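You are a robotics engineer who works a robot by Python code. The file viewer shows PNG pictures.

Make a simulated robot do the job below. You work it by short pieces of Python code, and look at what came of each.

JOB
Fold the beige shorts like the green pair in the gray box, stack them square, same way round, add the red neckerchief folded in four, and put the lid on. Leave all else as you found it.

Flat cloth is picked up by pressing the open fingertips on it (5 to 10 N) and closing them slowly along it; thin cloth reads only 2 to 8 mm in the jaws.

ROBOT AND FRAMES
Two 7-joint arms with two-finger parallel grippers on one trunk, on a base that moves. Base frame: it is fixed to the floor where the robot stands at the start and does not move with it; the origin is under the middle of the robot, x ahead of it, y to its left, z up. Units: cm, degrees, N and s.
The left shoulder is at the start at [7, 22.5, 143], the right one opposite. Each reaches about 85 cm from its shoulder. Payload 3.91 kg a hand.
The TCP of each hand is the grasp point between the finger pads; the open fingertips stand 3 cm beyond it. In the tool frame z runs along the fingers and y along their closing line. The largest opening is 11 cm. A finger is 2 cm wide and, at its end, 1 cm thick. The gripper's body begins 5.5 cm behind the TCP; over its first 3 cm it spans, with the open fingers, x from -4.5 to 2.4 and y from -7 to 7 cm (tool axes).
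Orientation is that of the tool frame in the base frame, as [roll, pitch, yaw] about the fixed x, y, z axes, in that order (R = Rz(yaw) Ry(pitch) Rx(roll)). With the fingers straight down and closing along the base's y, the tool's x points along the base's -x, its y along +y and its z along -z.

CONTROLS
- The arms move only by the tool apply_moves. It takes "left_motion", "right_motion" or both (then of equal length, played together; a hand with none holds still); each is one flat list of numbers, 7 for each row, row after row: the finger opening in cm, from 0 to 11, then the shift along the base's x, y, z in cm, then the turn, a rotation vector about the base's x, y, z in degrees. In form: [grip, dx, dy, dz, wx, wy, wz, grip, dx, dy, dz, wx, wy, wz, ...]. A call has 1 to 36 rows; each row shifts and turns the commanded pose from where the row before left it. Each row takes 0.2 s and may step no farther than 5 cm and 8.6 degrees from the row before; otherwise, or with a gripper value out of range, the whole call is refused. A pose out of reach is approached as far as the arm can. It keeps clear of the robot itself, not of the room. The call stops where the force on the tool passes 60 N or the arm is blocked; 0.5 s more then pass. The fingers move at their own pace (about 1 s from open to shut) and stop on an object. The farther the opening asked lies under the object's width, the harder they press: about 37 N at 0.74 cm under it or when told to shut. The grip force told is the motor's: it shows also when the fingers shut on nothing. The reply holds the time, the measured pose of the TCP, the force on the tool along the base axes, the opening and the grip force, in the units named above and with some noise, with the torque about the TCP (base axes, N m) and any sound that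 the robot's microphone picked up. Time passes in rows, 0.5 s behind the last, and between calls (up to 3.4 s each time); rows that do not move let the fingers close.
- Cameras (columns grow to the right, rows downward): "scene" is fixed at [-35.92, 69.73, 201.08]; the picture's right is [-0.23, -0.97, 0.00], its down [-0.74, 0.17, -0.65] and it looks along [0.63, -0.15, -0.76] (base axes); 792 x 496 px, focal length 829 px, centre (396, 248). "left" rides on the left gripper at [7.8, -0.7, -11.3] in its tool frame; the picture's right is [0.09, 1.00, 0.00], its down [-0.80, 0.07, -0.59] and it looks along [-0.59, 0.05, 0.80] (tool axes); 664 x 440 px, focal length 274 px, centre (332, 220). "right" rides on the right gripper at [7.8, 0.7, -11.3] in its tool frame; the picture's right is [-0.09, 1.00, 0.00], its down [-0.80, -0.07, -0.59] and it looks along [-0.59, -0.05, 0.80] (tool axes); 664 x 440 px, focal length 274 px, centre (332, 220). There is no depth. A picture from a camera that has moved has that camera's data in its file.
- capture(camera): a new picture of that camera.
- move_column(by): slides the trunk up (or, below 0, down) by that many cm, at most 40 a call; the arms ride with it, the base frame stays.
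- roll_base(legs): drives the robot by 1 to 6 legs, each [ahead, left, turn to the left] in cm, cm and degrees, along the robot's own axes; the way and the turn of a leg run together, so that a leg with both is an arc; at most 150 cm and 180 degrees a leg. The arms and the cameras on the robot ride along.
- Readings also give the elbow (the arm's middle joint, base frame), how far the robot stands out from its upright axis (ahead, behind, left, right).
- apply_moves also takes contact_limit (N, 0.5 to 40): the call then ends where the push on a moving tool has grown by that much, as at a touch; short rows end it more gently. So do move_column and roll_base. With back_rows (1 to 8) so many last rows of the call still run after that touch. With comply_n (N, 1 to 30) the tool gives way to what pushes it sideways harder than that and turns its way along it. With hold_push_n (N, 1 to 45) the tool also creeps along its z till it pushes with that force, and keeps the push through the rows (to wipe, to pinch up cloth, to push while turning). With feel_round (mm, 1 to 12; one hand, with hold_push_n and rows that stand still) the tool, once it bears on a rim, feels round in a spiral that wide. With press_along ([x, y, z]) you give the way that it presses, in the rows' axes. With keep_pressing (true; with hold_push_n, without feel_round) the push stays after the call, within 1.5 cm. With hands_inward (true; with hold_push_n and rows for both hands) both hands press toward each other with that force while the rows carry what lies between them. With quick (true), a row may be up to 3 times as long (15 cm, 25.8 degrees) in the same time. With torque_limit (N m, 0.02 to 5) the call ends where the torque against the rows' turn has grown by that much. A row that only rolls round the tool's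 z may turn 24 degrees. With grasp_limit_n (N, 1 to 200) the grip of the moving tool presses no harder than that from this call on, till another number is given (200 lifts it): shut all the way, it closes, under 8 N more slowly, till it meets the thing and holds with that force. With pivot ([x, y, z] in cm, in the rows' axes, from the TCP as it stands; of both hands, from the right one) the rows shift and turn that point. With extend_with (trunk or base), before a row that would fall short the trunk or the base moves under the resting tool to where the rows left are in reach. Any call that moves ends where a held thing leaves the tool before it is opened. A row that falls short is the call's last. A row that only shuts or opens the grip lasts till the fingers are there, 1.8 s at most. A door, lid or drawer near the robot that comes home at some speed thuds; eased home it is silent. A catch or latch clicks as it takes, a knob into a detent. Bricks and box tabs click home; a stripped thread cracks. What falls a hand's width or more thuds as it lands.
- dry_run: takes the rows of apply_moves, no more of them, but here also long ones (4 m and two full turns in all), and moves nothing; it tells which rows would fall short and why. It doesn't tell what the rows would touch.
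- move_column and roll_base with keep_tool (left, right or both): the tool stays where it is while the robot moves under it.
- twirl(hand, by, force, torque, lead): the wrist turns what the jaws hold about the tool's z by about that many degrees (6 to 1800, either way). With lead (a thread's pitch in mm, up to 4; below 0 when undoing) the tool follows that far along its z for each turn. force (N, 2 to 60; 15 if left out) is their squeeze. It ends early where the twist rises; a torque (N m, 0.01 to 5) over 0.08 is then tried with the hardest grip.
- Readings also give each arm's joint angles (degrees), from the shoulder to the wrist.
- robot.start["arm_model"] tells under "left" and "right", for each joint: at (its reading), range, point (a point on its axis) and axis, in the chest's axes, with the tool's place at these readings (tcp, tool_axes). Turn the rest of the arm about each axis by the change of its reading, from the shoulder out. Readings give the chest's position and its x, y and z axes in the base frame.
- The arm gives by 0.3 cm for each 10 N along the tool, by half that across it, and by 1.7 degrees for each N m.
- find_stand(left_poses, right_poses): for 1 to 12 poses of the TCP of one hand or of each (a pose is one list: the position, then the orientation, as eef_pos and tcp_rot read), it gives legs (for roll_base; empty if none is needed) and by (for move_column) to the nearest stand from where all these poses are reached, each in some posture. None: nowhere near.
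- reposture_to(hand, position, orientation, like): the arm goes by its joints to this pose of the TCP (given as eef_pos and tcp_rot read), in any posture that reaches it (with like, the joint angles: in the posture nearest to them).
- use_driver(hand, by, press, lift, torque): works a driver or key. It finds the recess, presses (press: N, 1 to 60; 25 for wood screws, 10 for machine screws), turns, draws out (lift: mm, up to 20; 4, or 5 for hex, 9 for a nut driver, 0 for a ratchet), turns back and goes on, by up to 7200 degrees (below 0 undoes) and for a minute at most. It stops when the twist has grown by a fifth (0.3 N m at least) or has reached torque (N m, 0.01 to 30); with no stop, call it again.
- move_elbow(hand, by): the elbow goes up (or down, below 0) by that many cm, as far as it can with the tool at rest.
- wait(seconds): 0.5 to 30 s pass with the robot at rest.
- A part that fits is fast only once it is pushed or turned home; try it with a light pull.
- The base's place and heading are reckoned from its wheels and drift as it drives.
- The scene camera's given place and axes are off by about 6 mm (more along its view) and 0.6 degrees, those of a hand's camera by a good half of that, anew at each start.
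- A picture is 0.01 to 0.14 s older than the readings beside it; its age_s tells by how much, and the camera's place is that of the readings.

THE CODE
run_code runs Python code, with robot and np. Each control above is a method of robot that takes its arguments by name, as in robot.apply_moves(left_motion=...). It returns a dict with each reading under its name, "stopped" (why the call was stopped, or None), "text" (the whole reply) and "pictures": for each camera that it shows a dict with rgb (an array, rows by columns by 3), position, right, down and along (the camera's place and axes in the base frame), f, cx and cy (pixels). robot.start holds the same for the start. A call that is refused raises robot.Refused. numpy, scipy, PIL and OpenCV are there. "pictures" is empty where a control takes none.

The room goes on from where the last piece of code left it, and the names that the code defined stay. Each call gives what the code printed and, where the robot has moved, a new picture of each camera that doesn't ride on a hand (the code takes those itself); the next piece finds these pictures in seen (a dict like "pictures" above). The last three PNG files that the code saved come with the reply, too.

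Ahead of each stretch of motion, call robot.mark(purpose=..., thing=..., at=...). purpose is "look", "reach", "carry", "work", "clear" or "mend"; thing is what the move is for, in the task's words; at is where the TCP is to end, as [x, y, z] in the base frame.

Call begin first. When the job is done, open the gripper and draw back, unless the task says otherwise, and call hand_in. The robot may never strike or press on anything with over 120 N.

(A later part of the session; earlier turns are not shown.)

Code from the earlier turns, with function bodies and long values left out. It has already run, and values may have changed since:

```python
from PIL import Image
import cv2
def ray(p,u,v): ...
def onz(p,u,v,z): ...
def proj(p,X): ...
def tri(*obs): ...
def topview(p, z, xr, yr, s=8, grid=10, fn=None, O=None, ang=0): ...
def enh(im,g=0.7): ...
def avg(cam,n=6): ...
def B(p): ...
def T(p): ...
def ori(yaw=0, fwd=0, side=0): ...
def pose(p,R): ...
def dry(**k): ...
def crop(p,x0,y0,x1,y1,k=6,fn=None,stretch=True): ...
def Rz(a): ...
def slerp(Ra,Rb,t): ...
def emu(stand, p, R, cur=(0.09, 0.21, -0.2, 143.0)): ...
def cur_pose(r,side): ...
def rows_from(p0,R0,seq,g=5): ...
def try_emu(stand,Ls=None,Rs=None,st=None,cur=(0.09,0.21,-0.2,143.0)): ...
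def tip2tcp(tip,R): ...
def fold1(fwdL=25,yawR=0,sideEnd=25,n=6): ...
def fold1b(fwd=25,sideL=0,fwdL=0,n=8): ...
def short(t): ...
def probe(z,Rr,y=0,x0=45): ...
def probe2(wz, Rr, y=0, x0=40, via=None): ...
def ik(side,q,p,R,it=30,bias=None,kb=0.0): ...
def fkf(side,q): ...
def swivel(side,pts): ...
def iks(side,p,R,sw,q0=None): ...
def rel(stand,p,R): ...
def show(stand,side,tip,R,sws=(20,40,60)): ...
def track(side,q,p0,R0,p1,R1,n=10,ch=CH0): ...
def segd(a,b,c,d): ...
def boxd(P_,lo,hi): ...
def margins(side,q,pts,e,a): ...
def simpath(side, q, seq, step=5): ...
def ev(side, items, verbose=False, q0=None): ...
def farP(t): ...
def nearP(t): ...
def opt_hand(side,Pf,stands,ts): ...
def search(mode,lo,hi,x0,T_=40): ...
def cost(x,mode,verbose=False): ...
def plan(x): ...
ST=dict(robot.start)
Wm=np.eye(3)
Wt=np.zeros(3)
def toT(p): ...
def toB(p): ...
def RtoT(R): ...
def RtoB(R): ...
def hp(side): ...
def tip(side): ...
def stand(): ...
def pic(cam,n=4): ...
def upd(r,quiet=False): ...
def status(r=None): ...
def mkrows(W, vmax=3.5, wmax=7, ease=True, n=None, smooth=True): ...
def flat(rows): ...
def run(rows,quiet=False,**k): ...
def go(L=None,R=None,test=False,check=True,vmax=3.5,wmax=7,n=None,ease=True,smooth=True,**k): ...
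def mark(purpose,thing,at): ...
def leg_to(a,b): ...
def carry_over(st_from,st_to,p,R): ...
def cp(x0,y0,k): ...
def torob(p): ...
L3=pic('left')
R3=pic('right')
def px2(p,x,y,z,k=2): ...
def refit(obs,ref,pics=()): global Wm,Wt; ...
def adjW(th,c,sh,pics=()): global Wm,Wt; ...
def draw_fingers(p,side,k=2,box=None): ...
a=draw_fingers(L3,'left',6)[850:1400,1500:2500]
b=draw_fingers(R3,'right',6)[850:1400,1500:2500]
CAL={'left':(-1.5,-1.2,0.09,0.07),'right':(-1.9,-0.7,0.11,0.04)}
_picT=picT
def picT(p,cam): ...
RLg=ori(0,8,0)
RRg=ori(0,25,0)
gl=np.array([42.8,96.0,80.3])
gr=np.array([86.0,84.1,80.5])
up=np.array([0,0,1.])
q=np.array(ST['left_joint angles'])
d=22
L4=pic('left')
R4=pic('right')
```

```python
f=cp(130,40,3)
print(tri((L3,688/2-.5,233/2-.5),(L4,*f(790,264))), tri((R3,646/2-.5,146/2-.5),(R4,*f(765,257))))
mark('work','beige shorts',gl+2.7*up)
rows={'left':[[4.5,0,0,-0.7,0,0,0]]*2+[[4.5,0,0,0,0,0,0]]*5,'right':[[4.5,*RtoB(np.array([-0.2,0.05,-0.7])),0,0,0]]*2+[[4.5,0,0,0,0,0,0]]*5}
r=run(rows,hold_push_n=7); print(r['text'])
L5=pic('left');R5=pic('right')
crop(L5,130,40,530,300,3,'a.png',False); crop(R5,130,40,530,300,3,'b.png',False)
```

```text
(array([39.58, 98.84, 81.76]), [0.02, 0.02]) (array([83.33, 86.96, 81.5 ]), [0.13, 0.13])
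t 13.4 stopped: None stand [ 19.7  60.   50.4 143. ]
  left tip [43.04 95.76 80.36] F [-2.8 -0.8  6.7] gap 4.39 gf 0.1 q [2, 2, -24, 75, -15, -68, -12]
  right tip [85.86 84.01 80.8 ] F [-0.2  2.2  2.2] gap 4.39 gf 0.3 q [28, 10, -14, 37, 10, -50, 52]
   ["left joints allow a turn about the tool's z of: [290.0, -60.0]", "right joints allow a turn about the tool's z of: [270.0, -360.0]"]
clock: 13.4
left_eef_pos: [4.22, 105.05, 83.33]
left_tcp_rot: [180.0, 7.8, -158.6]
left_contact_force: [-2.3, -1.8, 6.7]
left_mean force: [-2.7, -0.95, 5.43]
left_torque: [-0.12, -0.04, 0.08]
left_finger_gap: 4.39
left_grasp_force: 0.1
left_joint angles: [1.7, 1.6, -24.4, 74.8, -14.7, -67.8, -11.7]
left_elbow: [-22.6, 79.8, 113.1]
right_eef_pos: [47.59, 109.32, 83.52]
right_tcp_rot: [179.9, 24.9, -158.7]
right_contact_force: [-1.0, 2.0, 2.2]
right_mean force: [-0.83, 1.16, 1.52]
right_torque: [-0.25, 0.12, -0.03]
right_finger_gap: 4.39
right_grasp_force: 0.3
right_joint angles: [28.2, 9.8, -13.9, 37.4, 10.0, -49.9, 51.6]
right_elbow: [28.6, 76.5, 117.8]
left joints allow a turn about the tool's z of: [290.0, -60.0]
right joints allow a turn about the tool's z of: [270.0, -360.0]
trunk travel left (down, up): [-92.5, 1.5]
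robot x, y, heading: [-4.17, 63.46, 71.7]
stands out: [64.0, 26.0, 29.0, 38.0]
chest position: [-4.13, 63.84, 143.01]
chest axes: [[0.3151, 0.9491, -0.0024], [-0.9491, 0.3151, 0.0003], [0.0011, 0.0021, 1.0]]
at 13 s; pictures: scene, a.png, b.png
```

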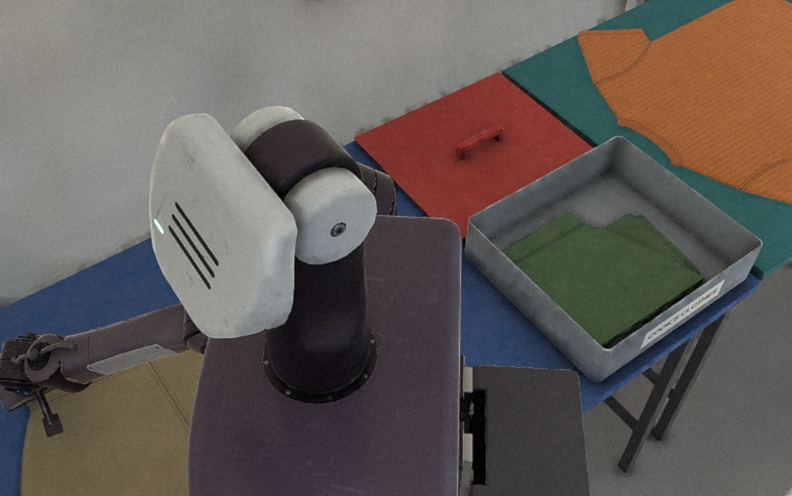

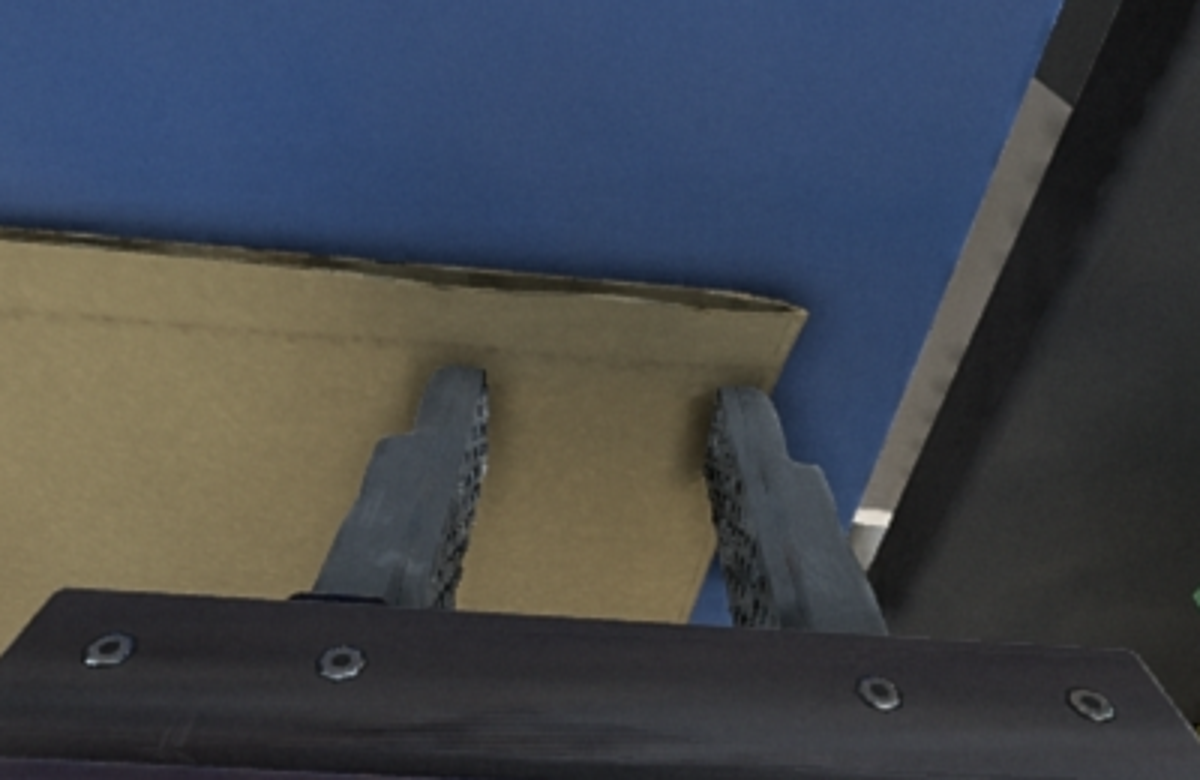

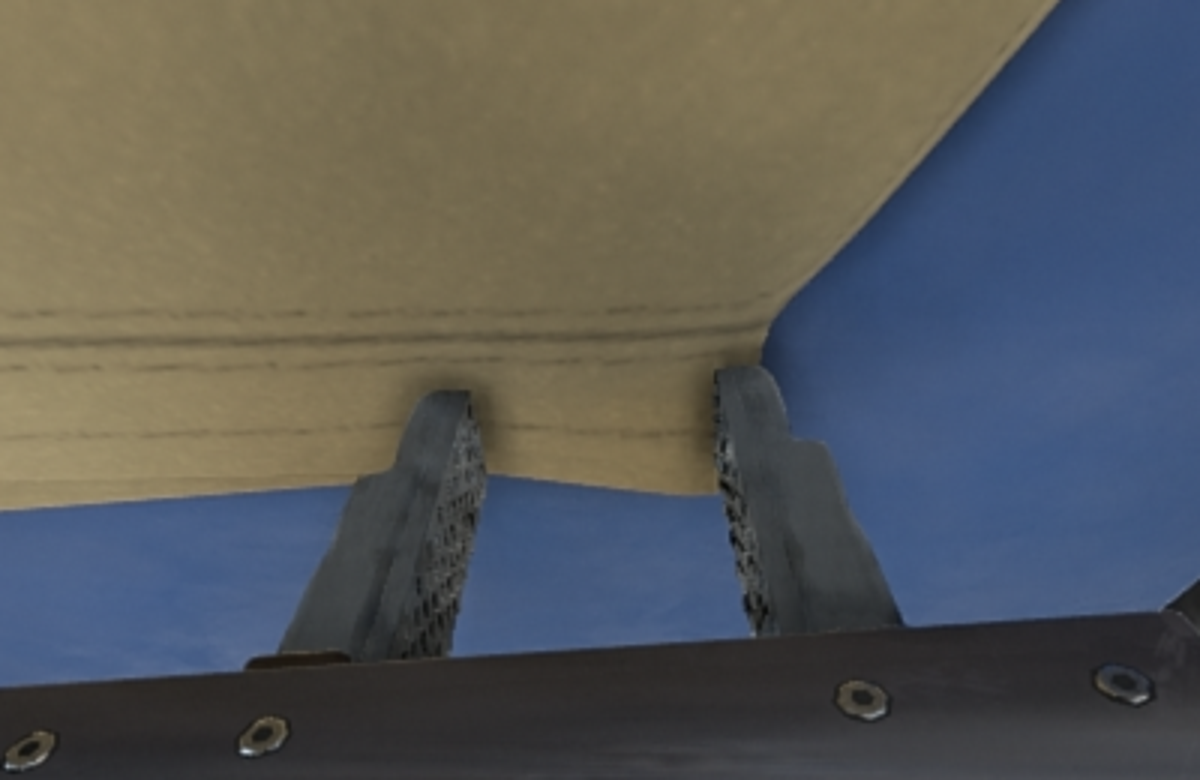

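```python
gs=[4.5]*3+[4.0,3.5,3.0,2.5,2.0,1.5,1.0,0.5,0,0,0]
rows={s:[[g,0,0,0,0,0,0] for g in gs] for s in ('left','right')}
rows['right'][0][3]=-0.15
r=run(rows,hold_push_n=7)
L5=pic('left');R5=pic('right')
crop(L5,130,40,530,300,3,'a.png',False); crop(R5,130,40,530,300,3,'b.png',False)
```

```text
t 23.0 stopped: None stand [ 19.7  60.1  50.4 143. ]
  left tip [43.21 95.81 80.37] F [-1.1  0.3  6.2] gap 0.22 gf 36.9 q [2, 2, -25, 75, -15, -67, -12]
  right tip [85.95 84.06 80.74] F [-2.9  0.7  7.9] gap 0.6 gf 7.3 q [29, 10, -14, 37, 10, -49, 52]
   ["left joints allow a turn about the tool's z of: [290.0, -60.0]", "right joints allow a turn about the tool's z of: [270.0, -360.0]"]
at 23 s; pictures: scene, a.png, b.png
```

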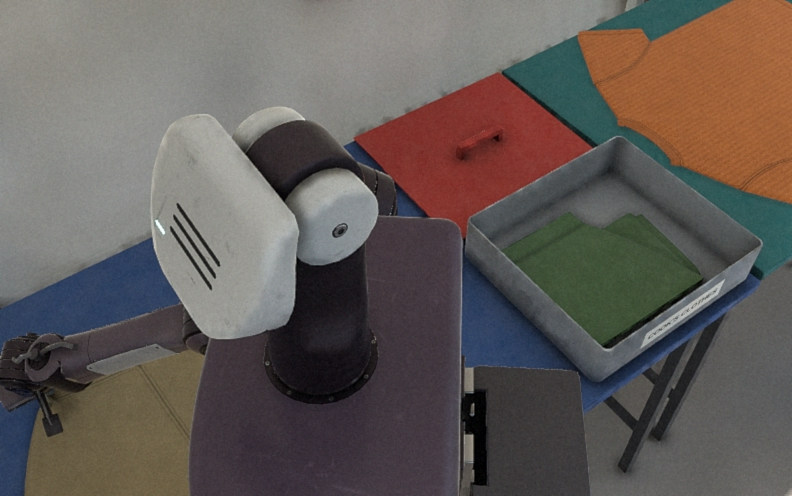

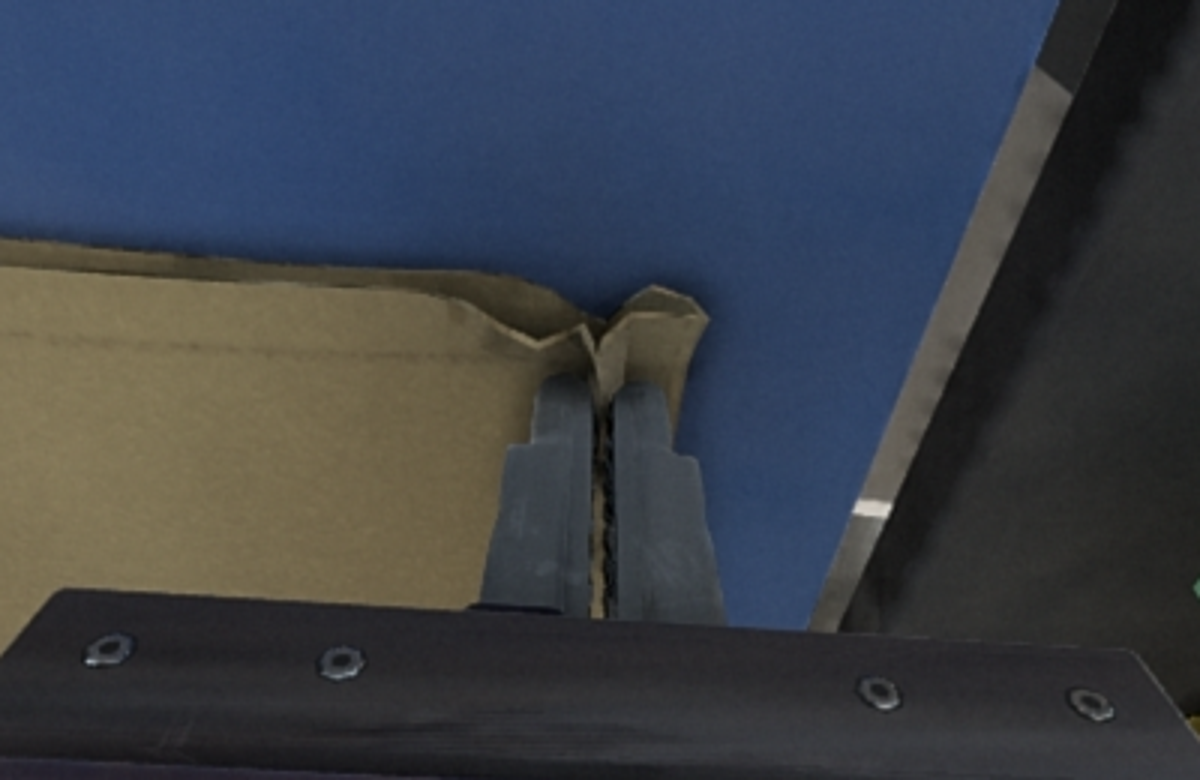

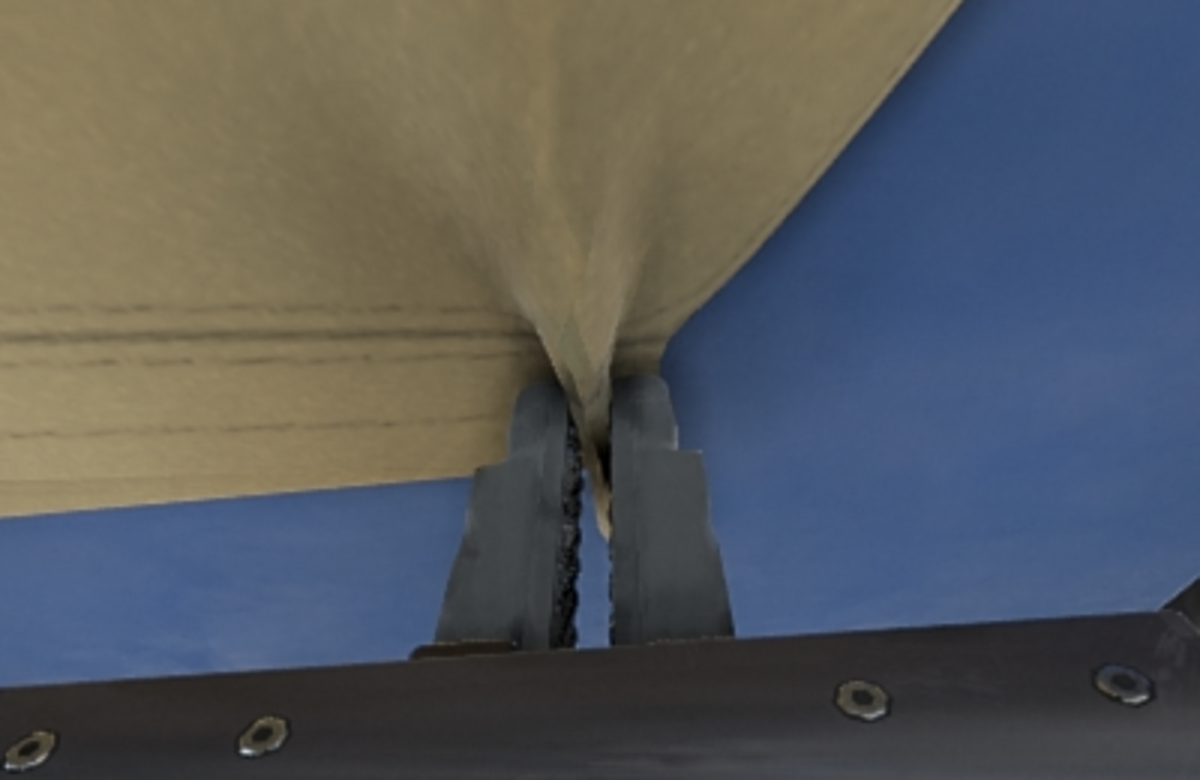

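```python
upd(robot.wait(seconds=0.5))
if ST['right_grasp_force']>20:
    mark('work','beige shorts',(43,80,102.5))
    go([((43,93,88),RLg,0),((43,80,99.5),RLg,0)],[((86,82.8,85),RRg,0),((86,78,90.5),RRg,0)],vmax=2.5)
    L6=pic('left');R6=pic('right')
    crop(L6,0,0,664,440,2,'a.png',False); crop(R6,0,0,664,440,2,'b.png',False)
```

```text
t 23.5 stopped: None stand [ 19.7  60.1  50.4 143. ]
  left tip [43.21 95.81 80.37] F [-1.2  0.2  6.4] gap 0.22 gf 36.4 q [2, 2, -25, 75, -15, -67, -12]
  right tip [85.95 84.06 80.74] F [-2.8  0.8  7.6] gap 0.6 gf 7.1 q [29, 10, -14, 37, 10, -49, 52]
at 24 s; pictures: scene
```

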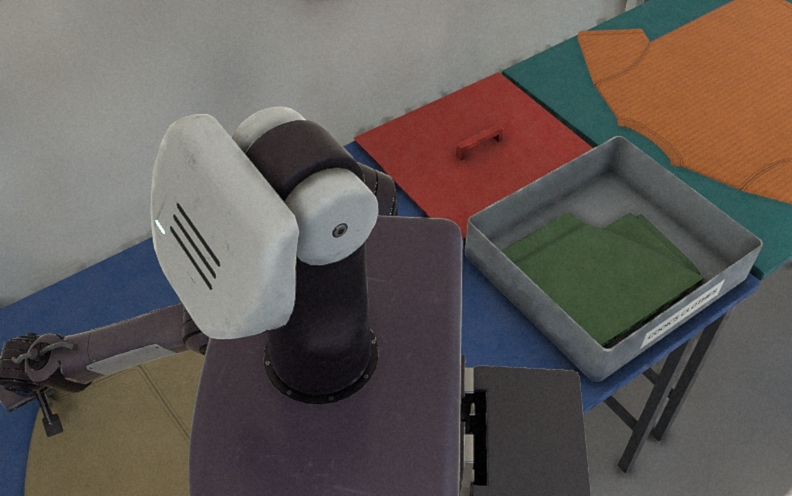

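```python
r=run({'right':[[0,0,0,0,0,0,0]]*2})
if ST['right_grasp_force']>20:
    mark('work','beige shorts',(43,80,102.5))
    go([((43,93,88),RLg,0),((43,80,99.5),RLg,0)],[((86,82.8,85),RRg,0),((86,78,90.5),RRg,0)],vmax=2.5)
    L6=pic('left');R6=pic('right')
    crop(L6,0,0,664,440,2,'a.png',False); crop(R6,0,0,664,440,2,'b.png',False)
```

```text
t 24.2 stopped: None stand [ 19.7  60.1  50.4 143. ]
  left tip [43.21 95.81 80.37] F [-1.4  0.2  6.5] gap 0.22 gf 36.7 q [2, 2, -25, 75, -15, -67, -12]
  right tip [85.95 84.06 80.74] F [-2.8  0.6  7.5] gap 0.6 gf 7.4 q [29, 10, -14, 37, 10, -49, 52]
   ["right joints allow a turn about the tool's z of: [270.0, -360.0]"]
at 24 s; pictures: scene
```

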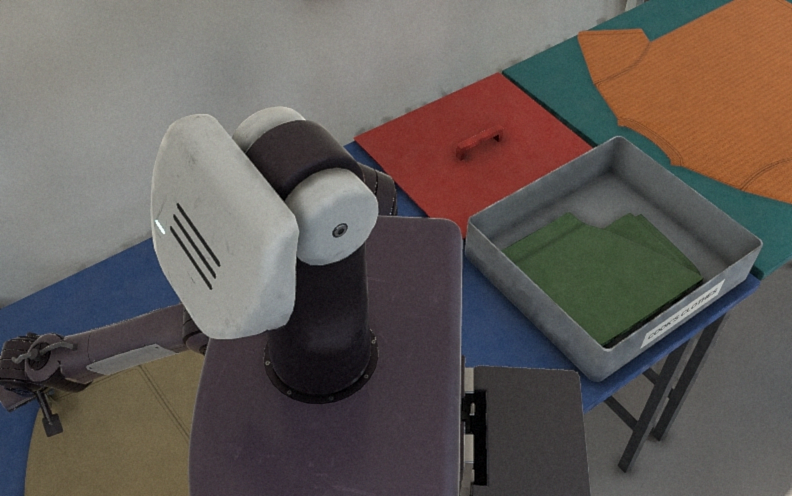

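```python
r=run({'right':[[0,0,0,0,0,0,0]]*2},grasp_limit_n=30)
```

```text
t 24.9 stopped: None stand [ 19.7  60.1  50.4 143. ]
  left tip [43.22 95.8  80.37] F [-1.6  0.1  6.6] gap 0.22 gf 36.7 q [2, 2, -25, 75, -15, -67, -12]
  right tip [85.93 84.06 80.75] F [-2.4  0.9  5.7] gap 0.43 gf 31.3 q [28, 10, -14, 37, 10, -49, 52]
   ["right joints allow a turn about the tool's z of: [270.0, -360.0]"]
at 25 s; pictures: scene
```

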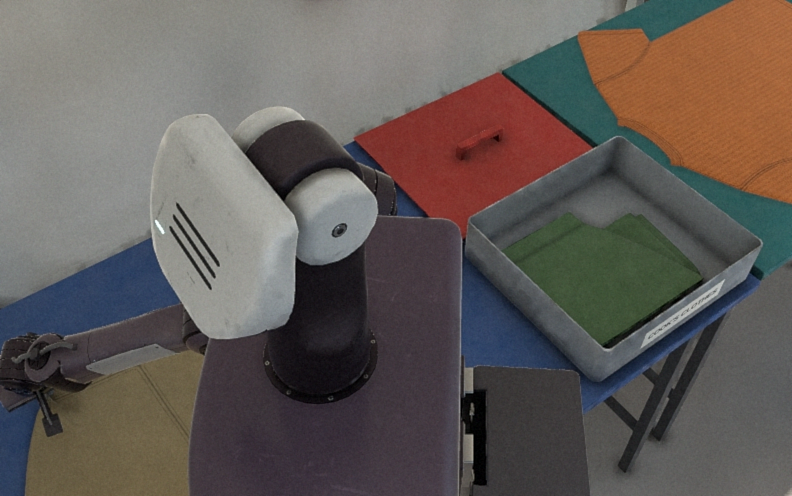

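```python
mark('work','beige shorts',(43,80,102.5))
go([((43,93,88),RLg,0),((43,80,99.5),RLg,0)],[((86,82.8,85),RRg,0),((86,78,90.5),RRg,0)],vmax=2.5)
L6=pic('left');R6=pic('right')
crop(L6,0,0,664,440,2,'a.png',False); crop(R6,0,0,664,440,2,'b.png',False)
```

```text
t 30.4 stopped: None stand [ 19.7  60.1  50.4 143.1]
  left tip [42.85 79.9  99.15] F [ 1.   0.9 -0.2] gap 0.22 gf 36.8 q [74, 8, -106, 109, -72, -26, 138]
  right tip [86.   77.95 90.26] F [-0.6  1.5 -0.7] gap 0.43 gf 30.8 q [10, 17, -4, 76, 8, -69, 46]
   ["left joints allow a turn about the tool's z of: [260.0, -40.0]", "right joints allow a turn about the tool's z of: [130.0, -360.0]"]
at 31 s; pictures: scene, a.png, b.png
```

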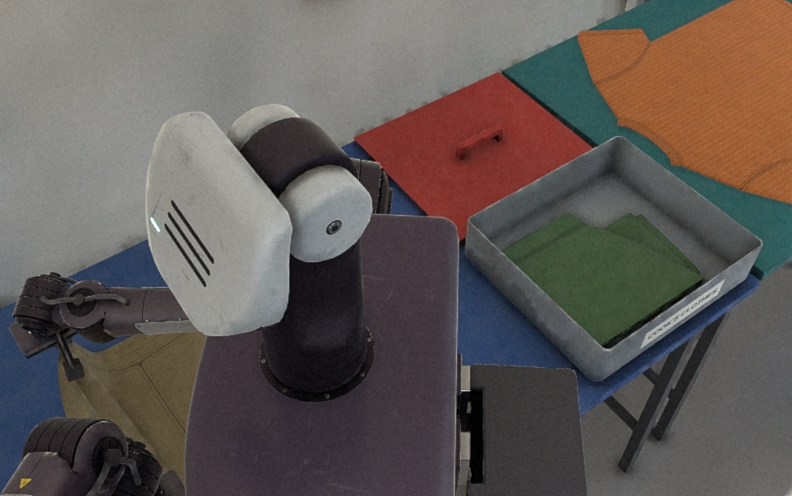

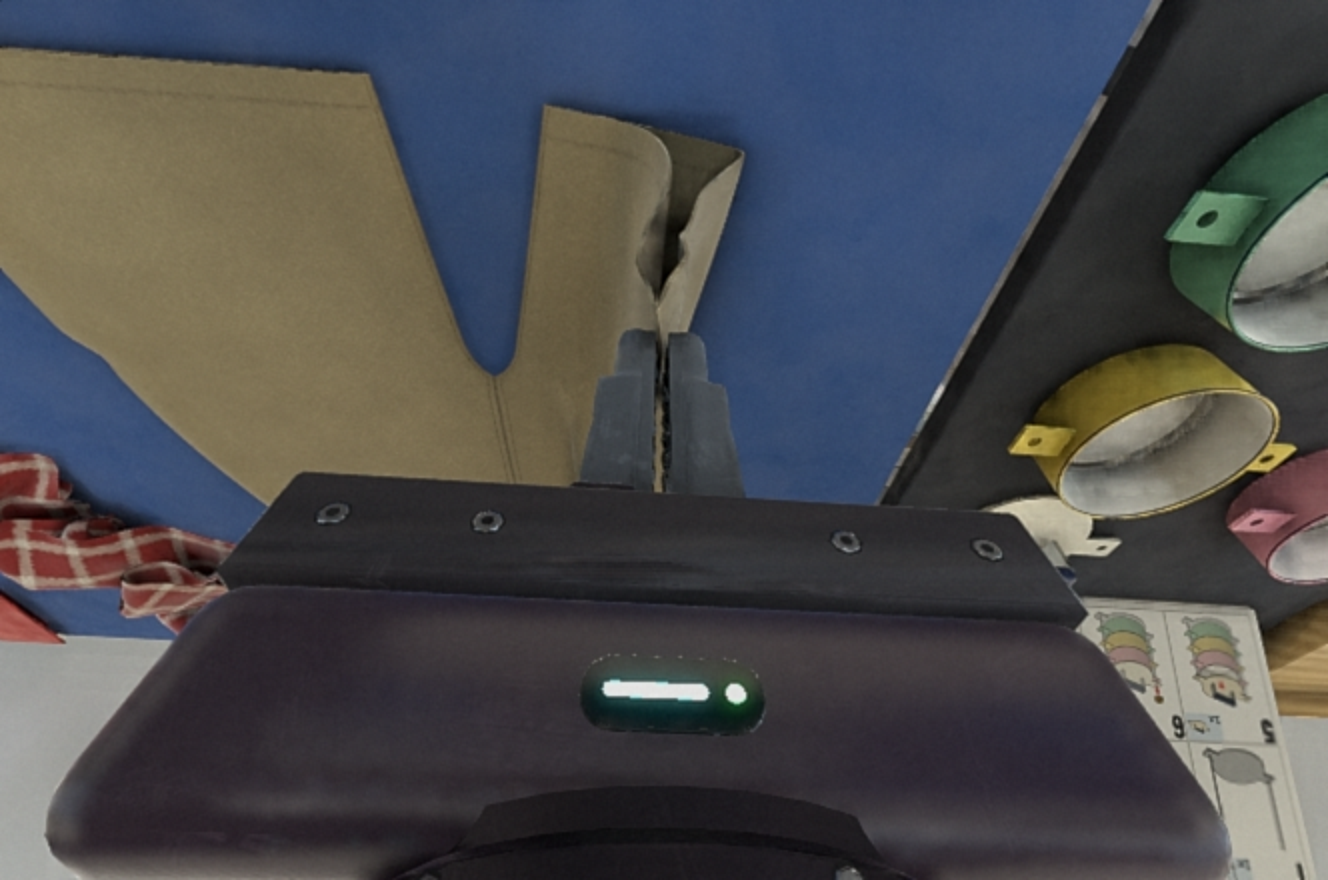

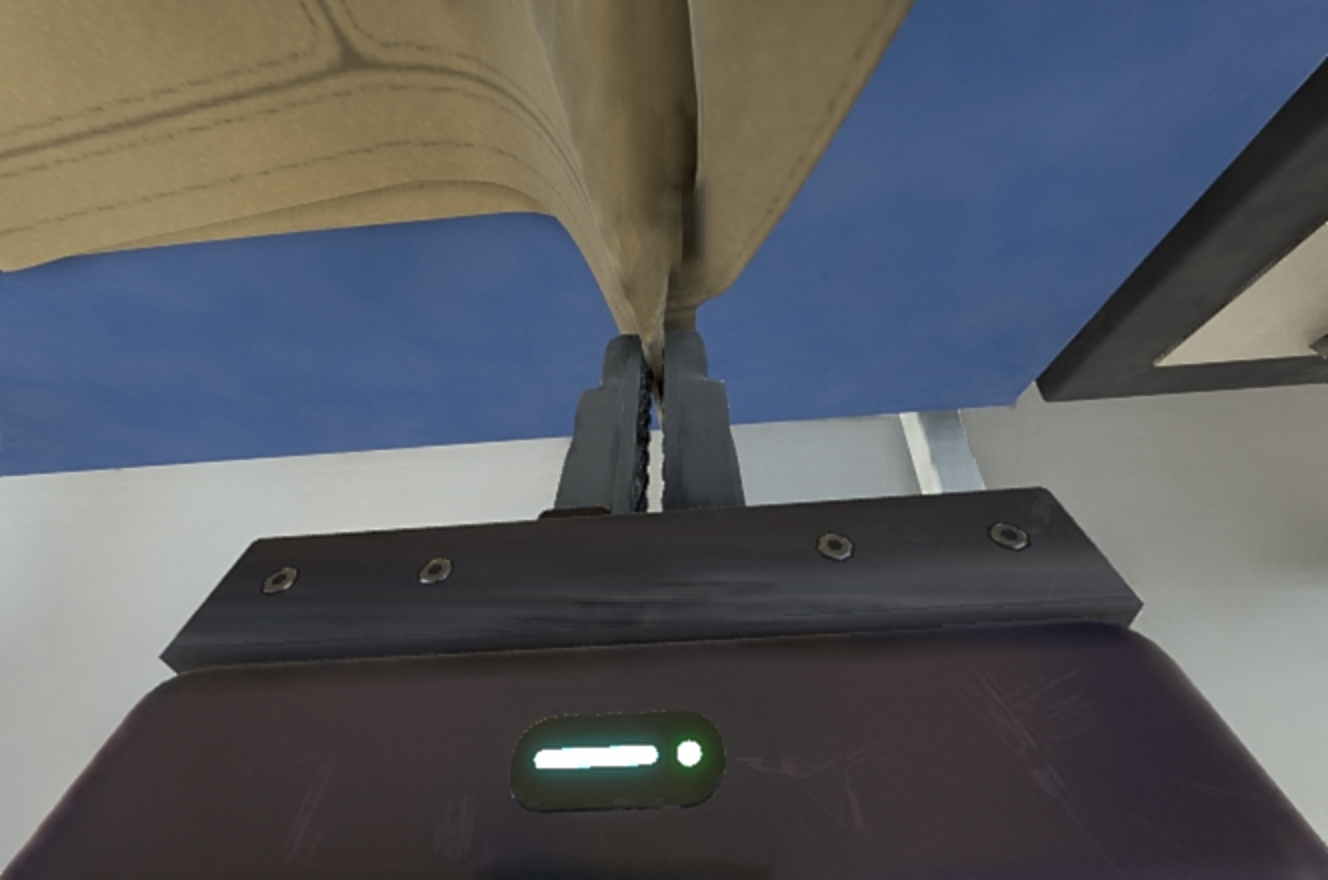

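```python
print(toT(ST['left_elbow']),toT(ST['right_elbow']))
Image.fromarray(enh(np.hstack([topview(L6,80.4,(25,110),(25,105),s=9,grid=5),topview(R6,80.4,(25,110),(25,105),s=9,grid=5)]))).save('c.png')
for d in (20,22):
  go([((43,40+d,82),RLg,0),((43,35+d,82),RLg,4),((43,35+d,92),RLg,4)],[((86,51.5+d,82),RRg,0),((86,47+d,82),RRg,4),((86,47+d,92),RRg,4)],test=True)
```

```text
[ 23.32356158 103.54563455 134.6       ] [ 52.39184652  51.13251777 115.1       ]
DRY 14 rows: left hand would fall short: row 8 (row 8: the arm would meet the robot's body; short by 2.7 cm and 0.0 degrees; another posture of the arm reaches the last pose; with extend_with the robot looks for a place from which the rows are in reach)
DRY 14 rows: left hand would fall short: row 8 (row 8: the arm would meet the robot's body; short by 1.0 cm and 0.0 degrees; another posture of the arm reaches the last pose; with extend_with the robot looks for a place from which the rows are in reach)
at 31 s; pictures: scene, c.png
```

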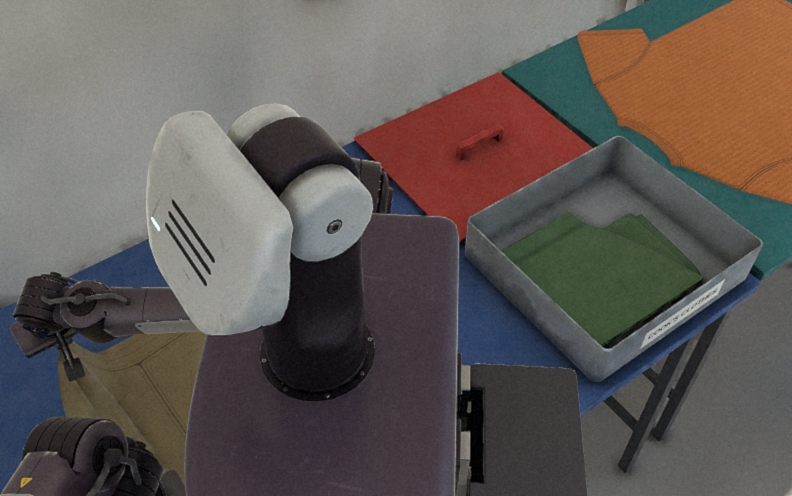

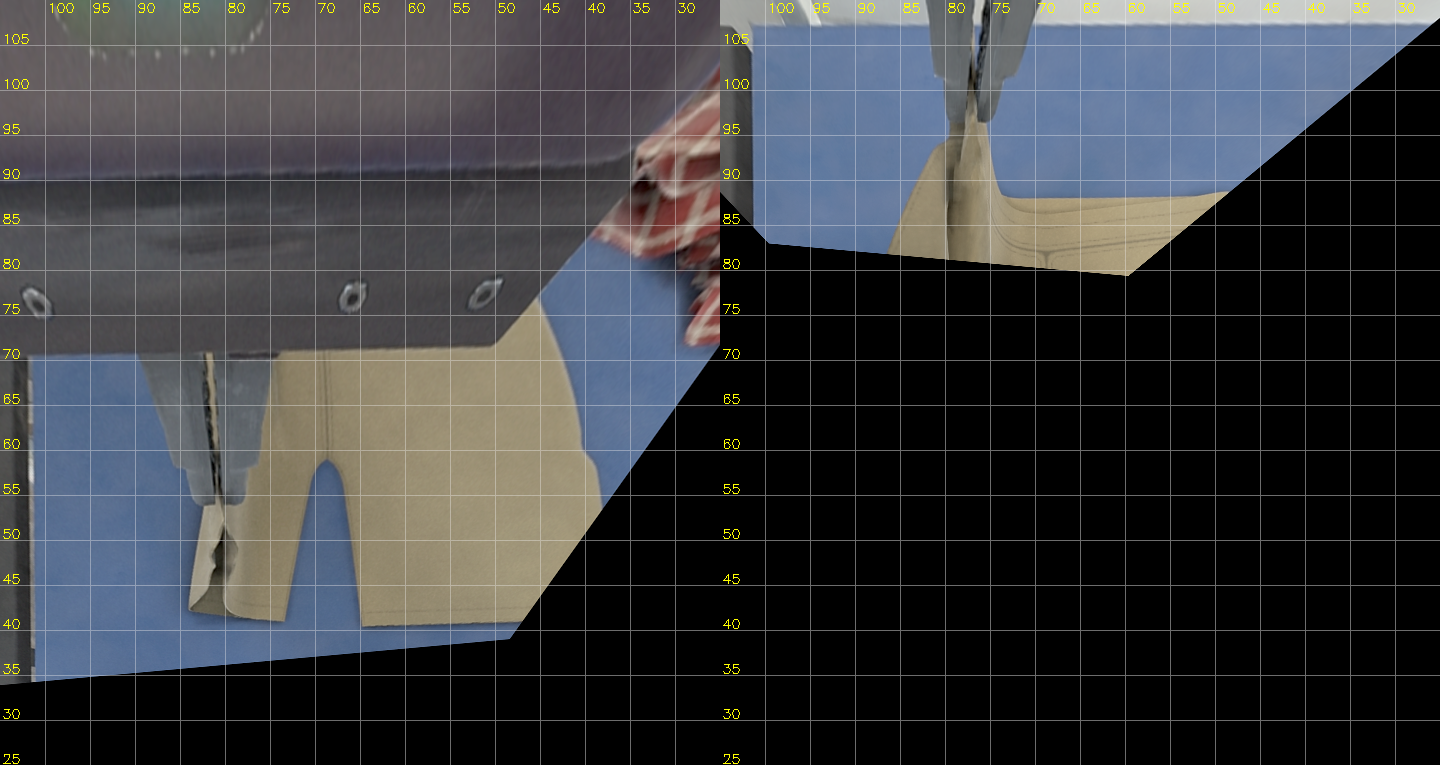

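```python
st=stand(); lg=leg_to(st,(st[0],st[1]-20,st[2])); print(lg)
mark('work','beige shorts',(43,60,102.2))
upd(robot.roll_base(legs=[lg]))
L7=pic('left');R7=pic('right')
crop(L7,0,0,664,440,2,'a.png',False); crop(R7,0,0,664,440,2,'b.png',False)
Image.fromarray(enh(np.hstack([topview(L7,80.5,(25,110),(15,95),s=9,grid=5),topview(R7,80.5,(25,110),(15,95),s=9,grid=5)]))).save('c.png')
```

```text
[-15.42, -12.74, 0.0]
t 33.3 stopped: None stand [ 20.   40.3  50.1 143.1]
  left tip [43.11 59.8  99.13] F [-1.5  0.8 -0.4] gap 0.22 gf 36.9 q [74, 8, -106, 108, -72, -26, 138]
  right tip [86.3  57.75 90.24] F [-1.3  1.4  0.4] gap 0.43 gf 31.7 q [10, 17, -4, 76, 8, -69, 46]
at 33 s; pictures: scene, a.png, b.png, c.png
```

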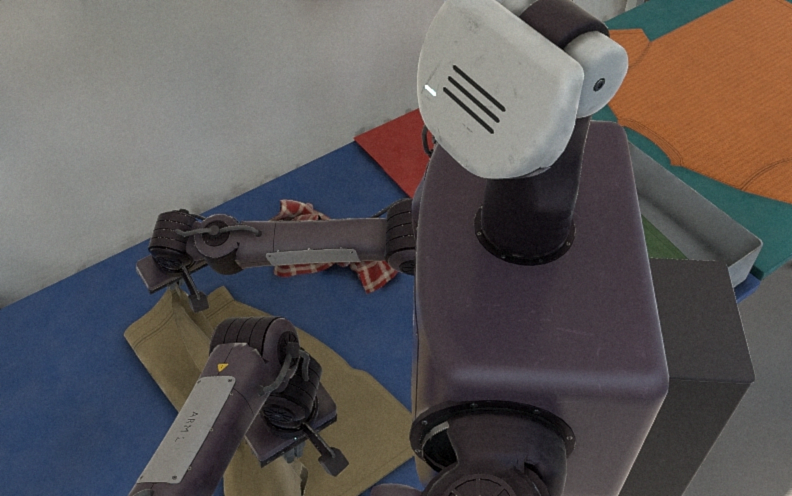

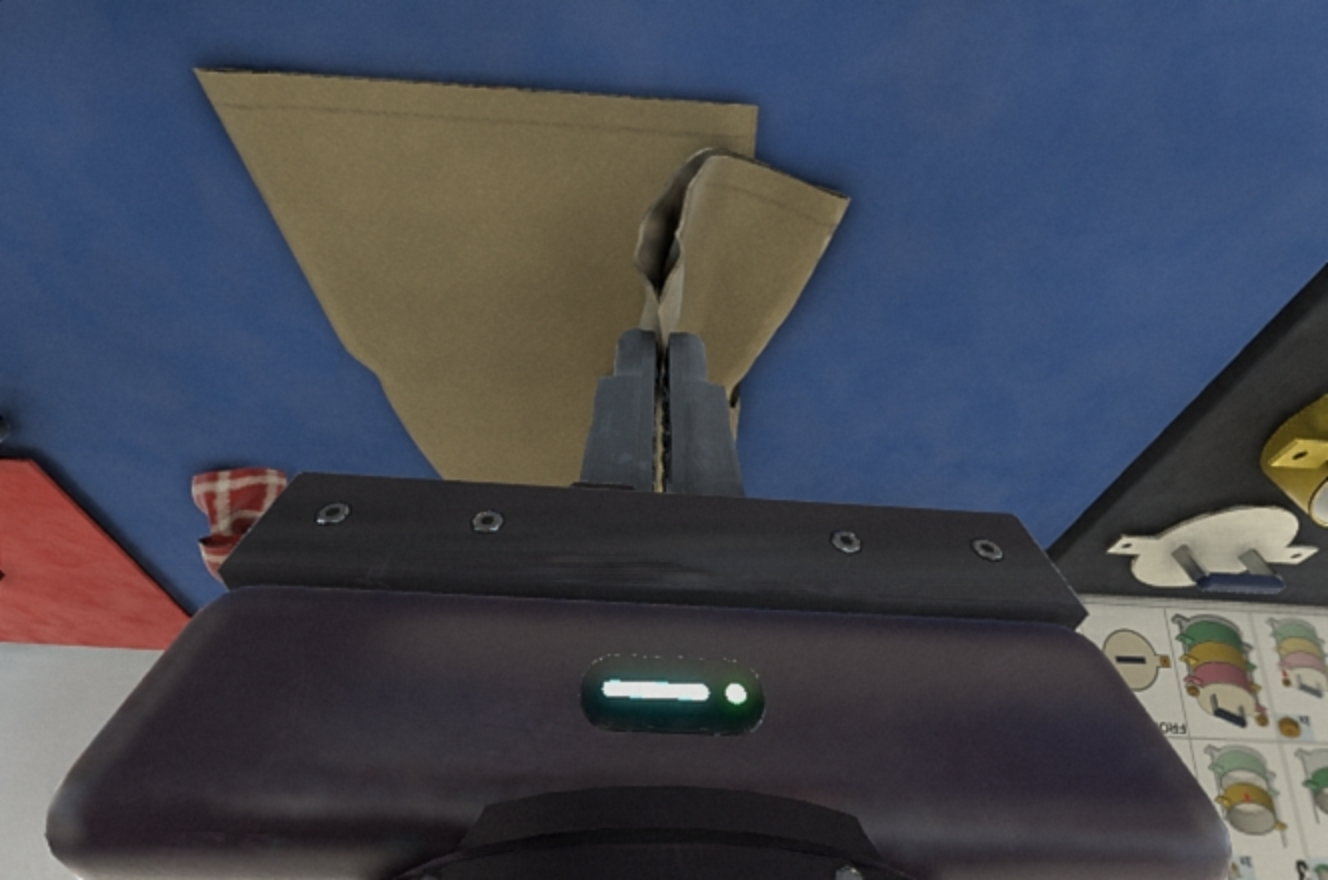

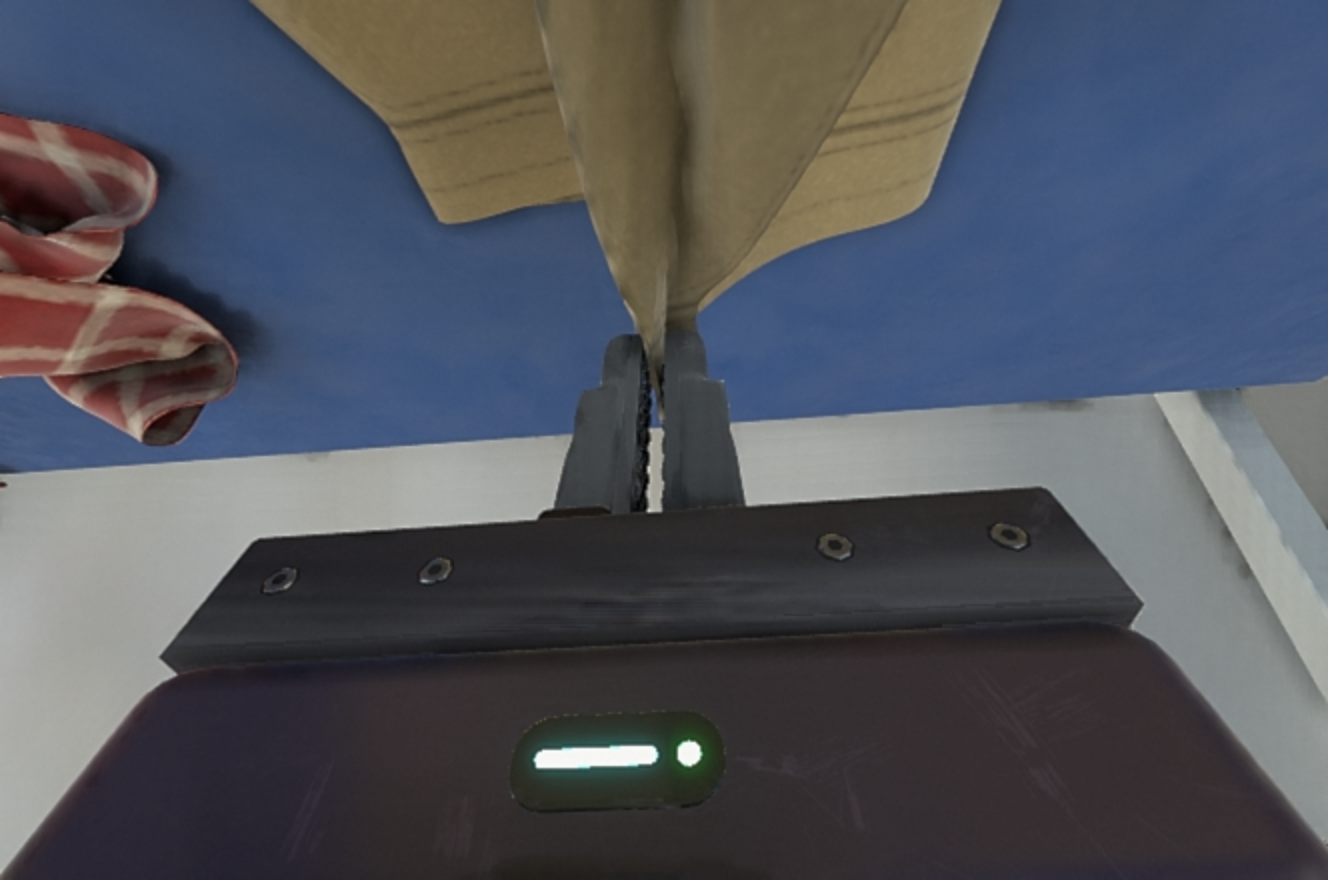

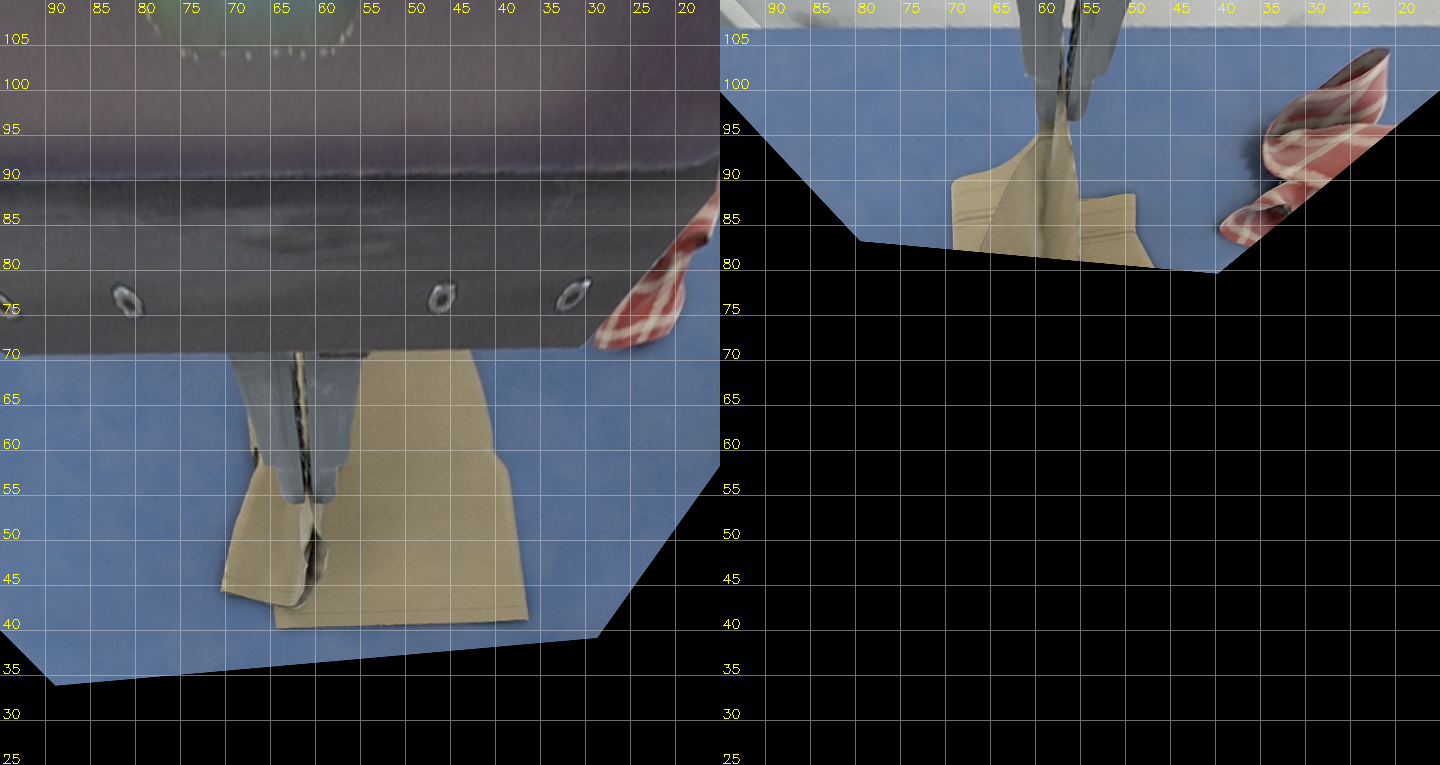

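```python
S7=pic('scene',8); crop(S7,100,240,440,496,4,'a.png'); crop(R7,220,0,520,200,5,'b.png'); crop(L7,290,50,450,260,6,'c.png')
```

```text
at 34 s; pictures: a.png, b.png, c.png
```

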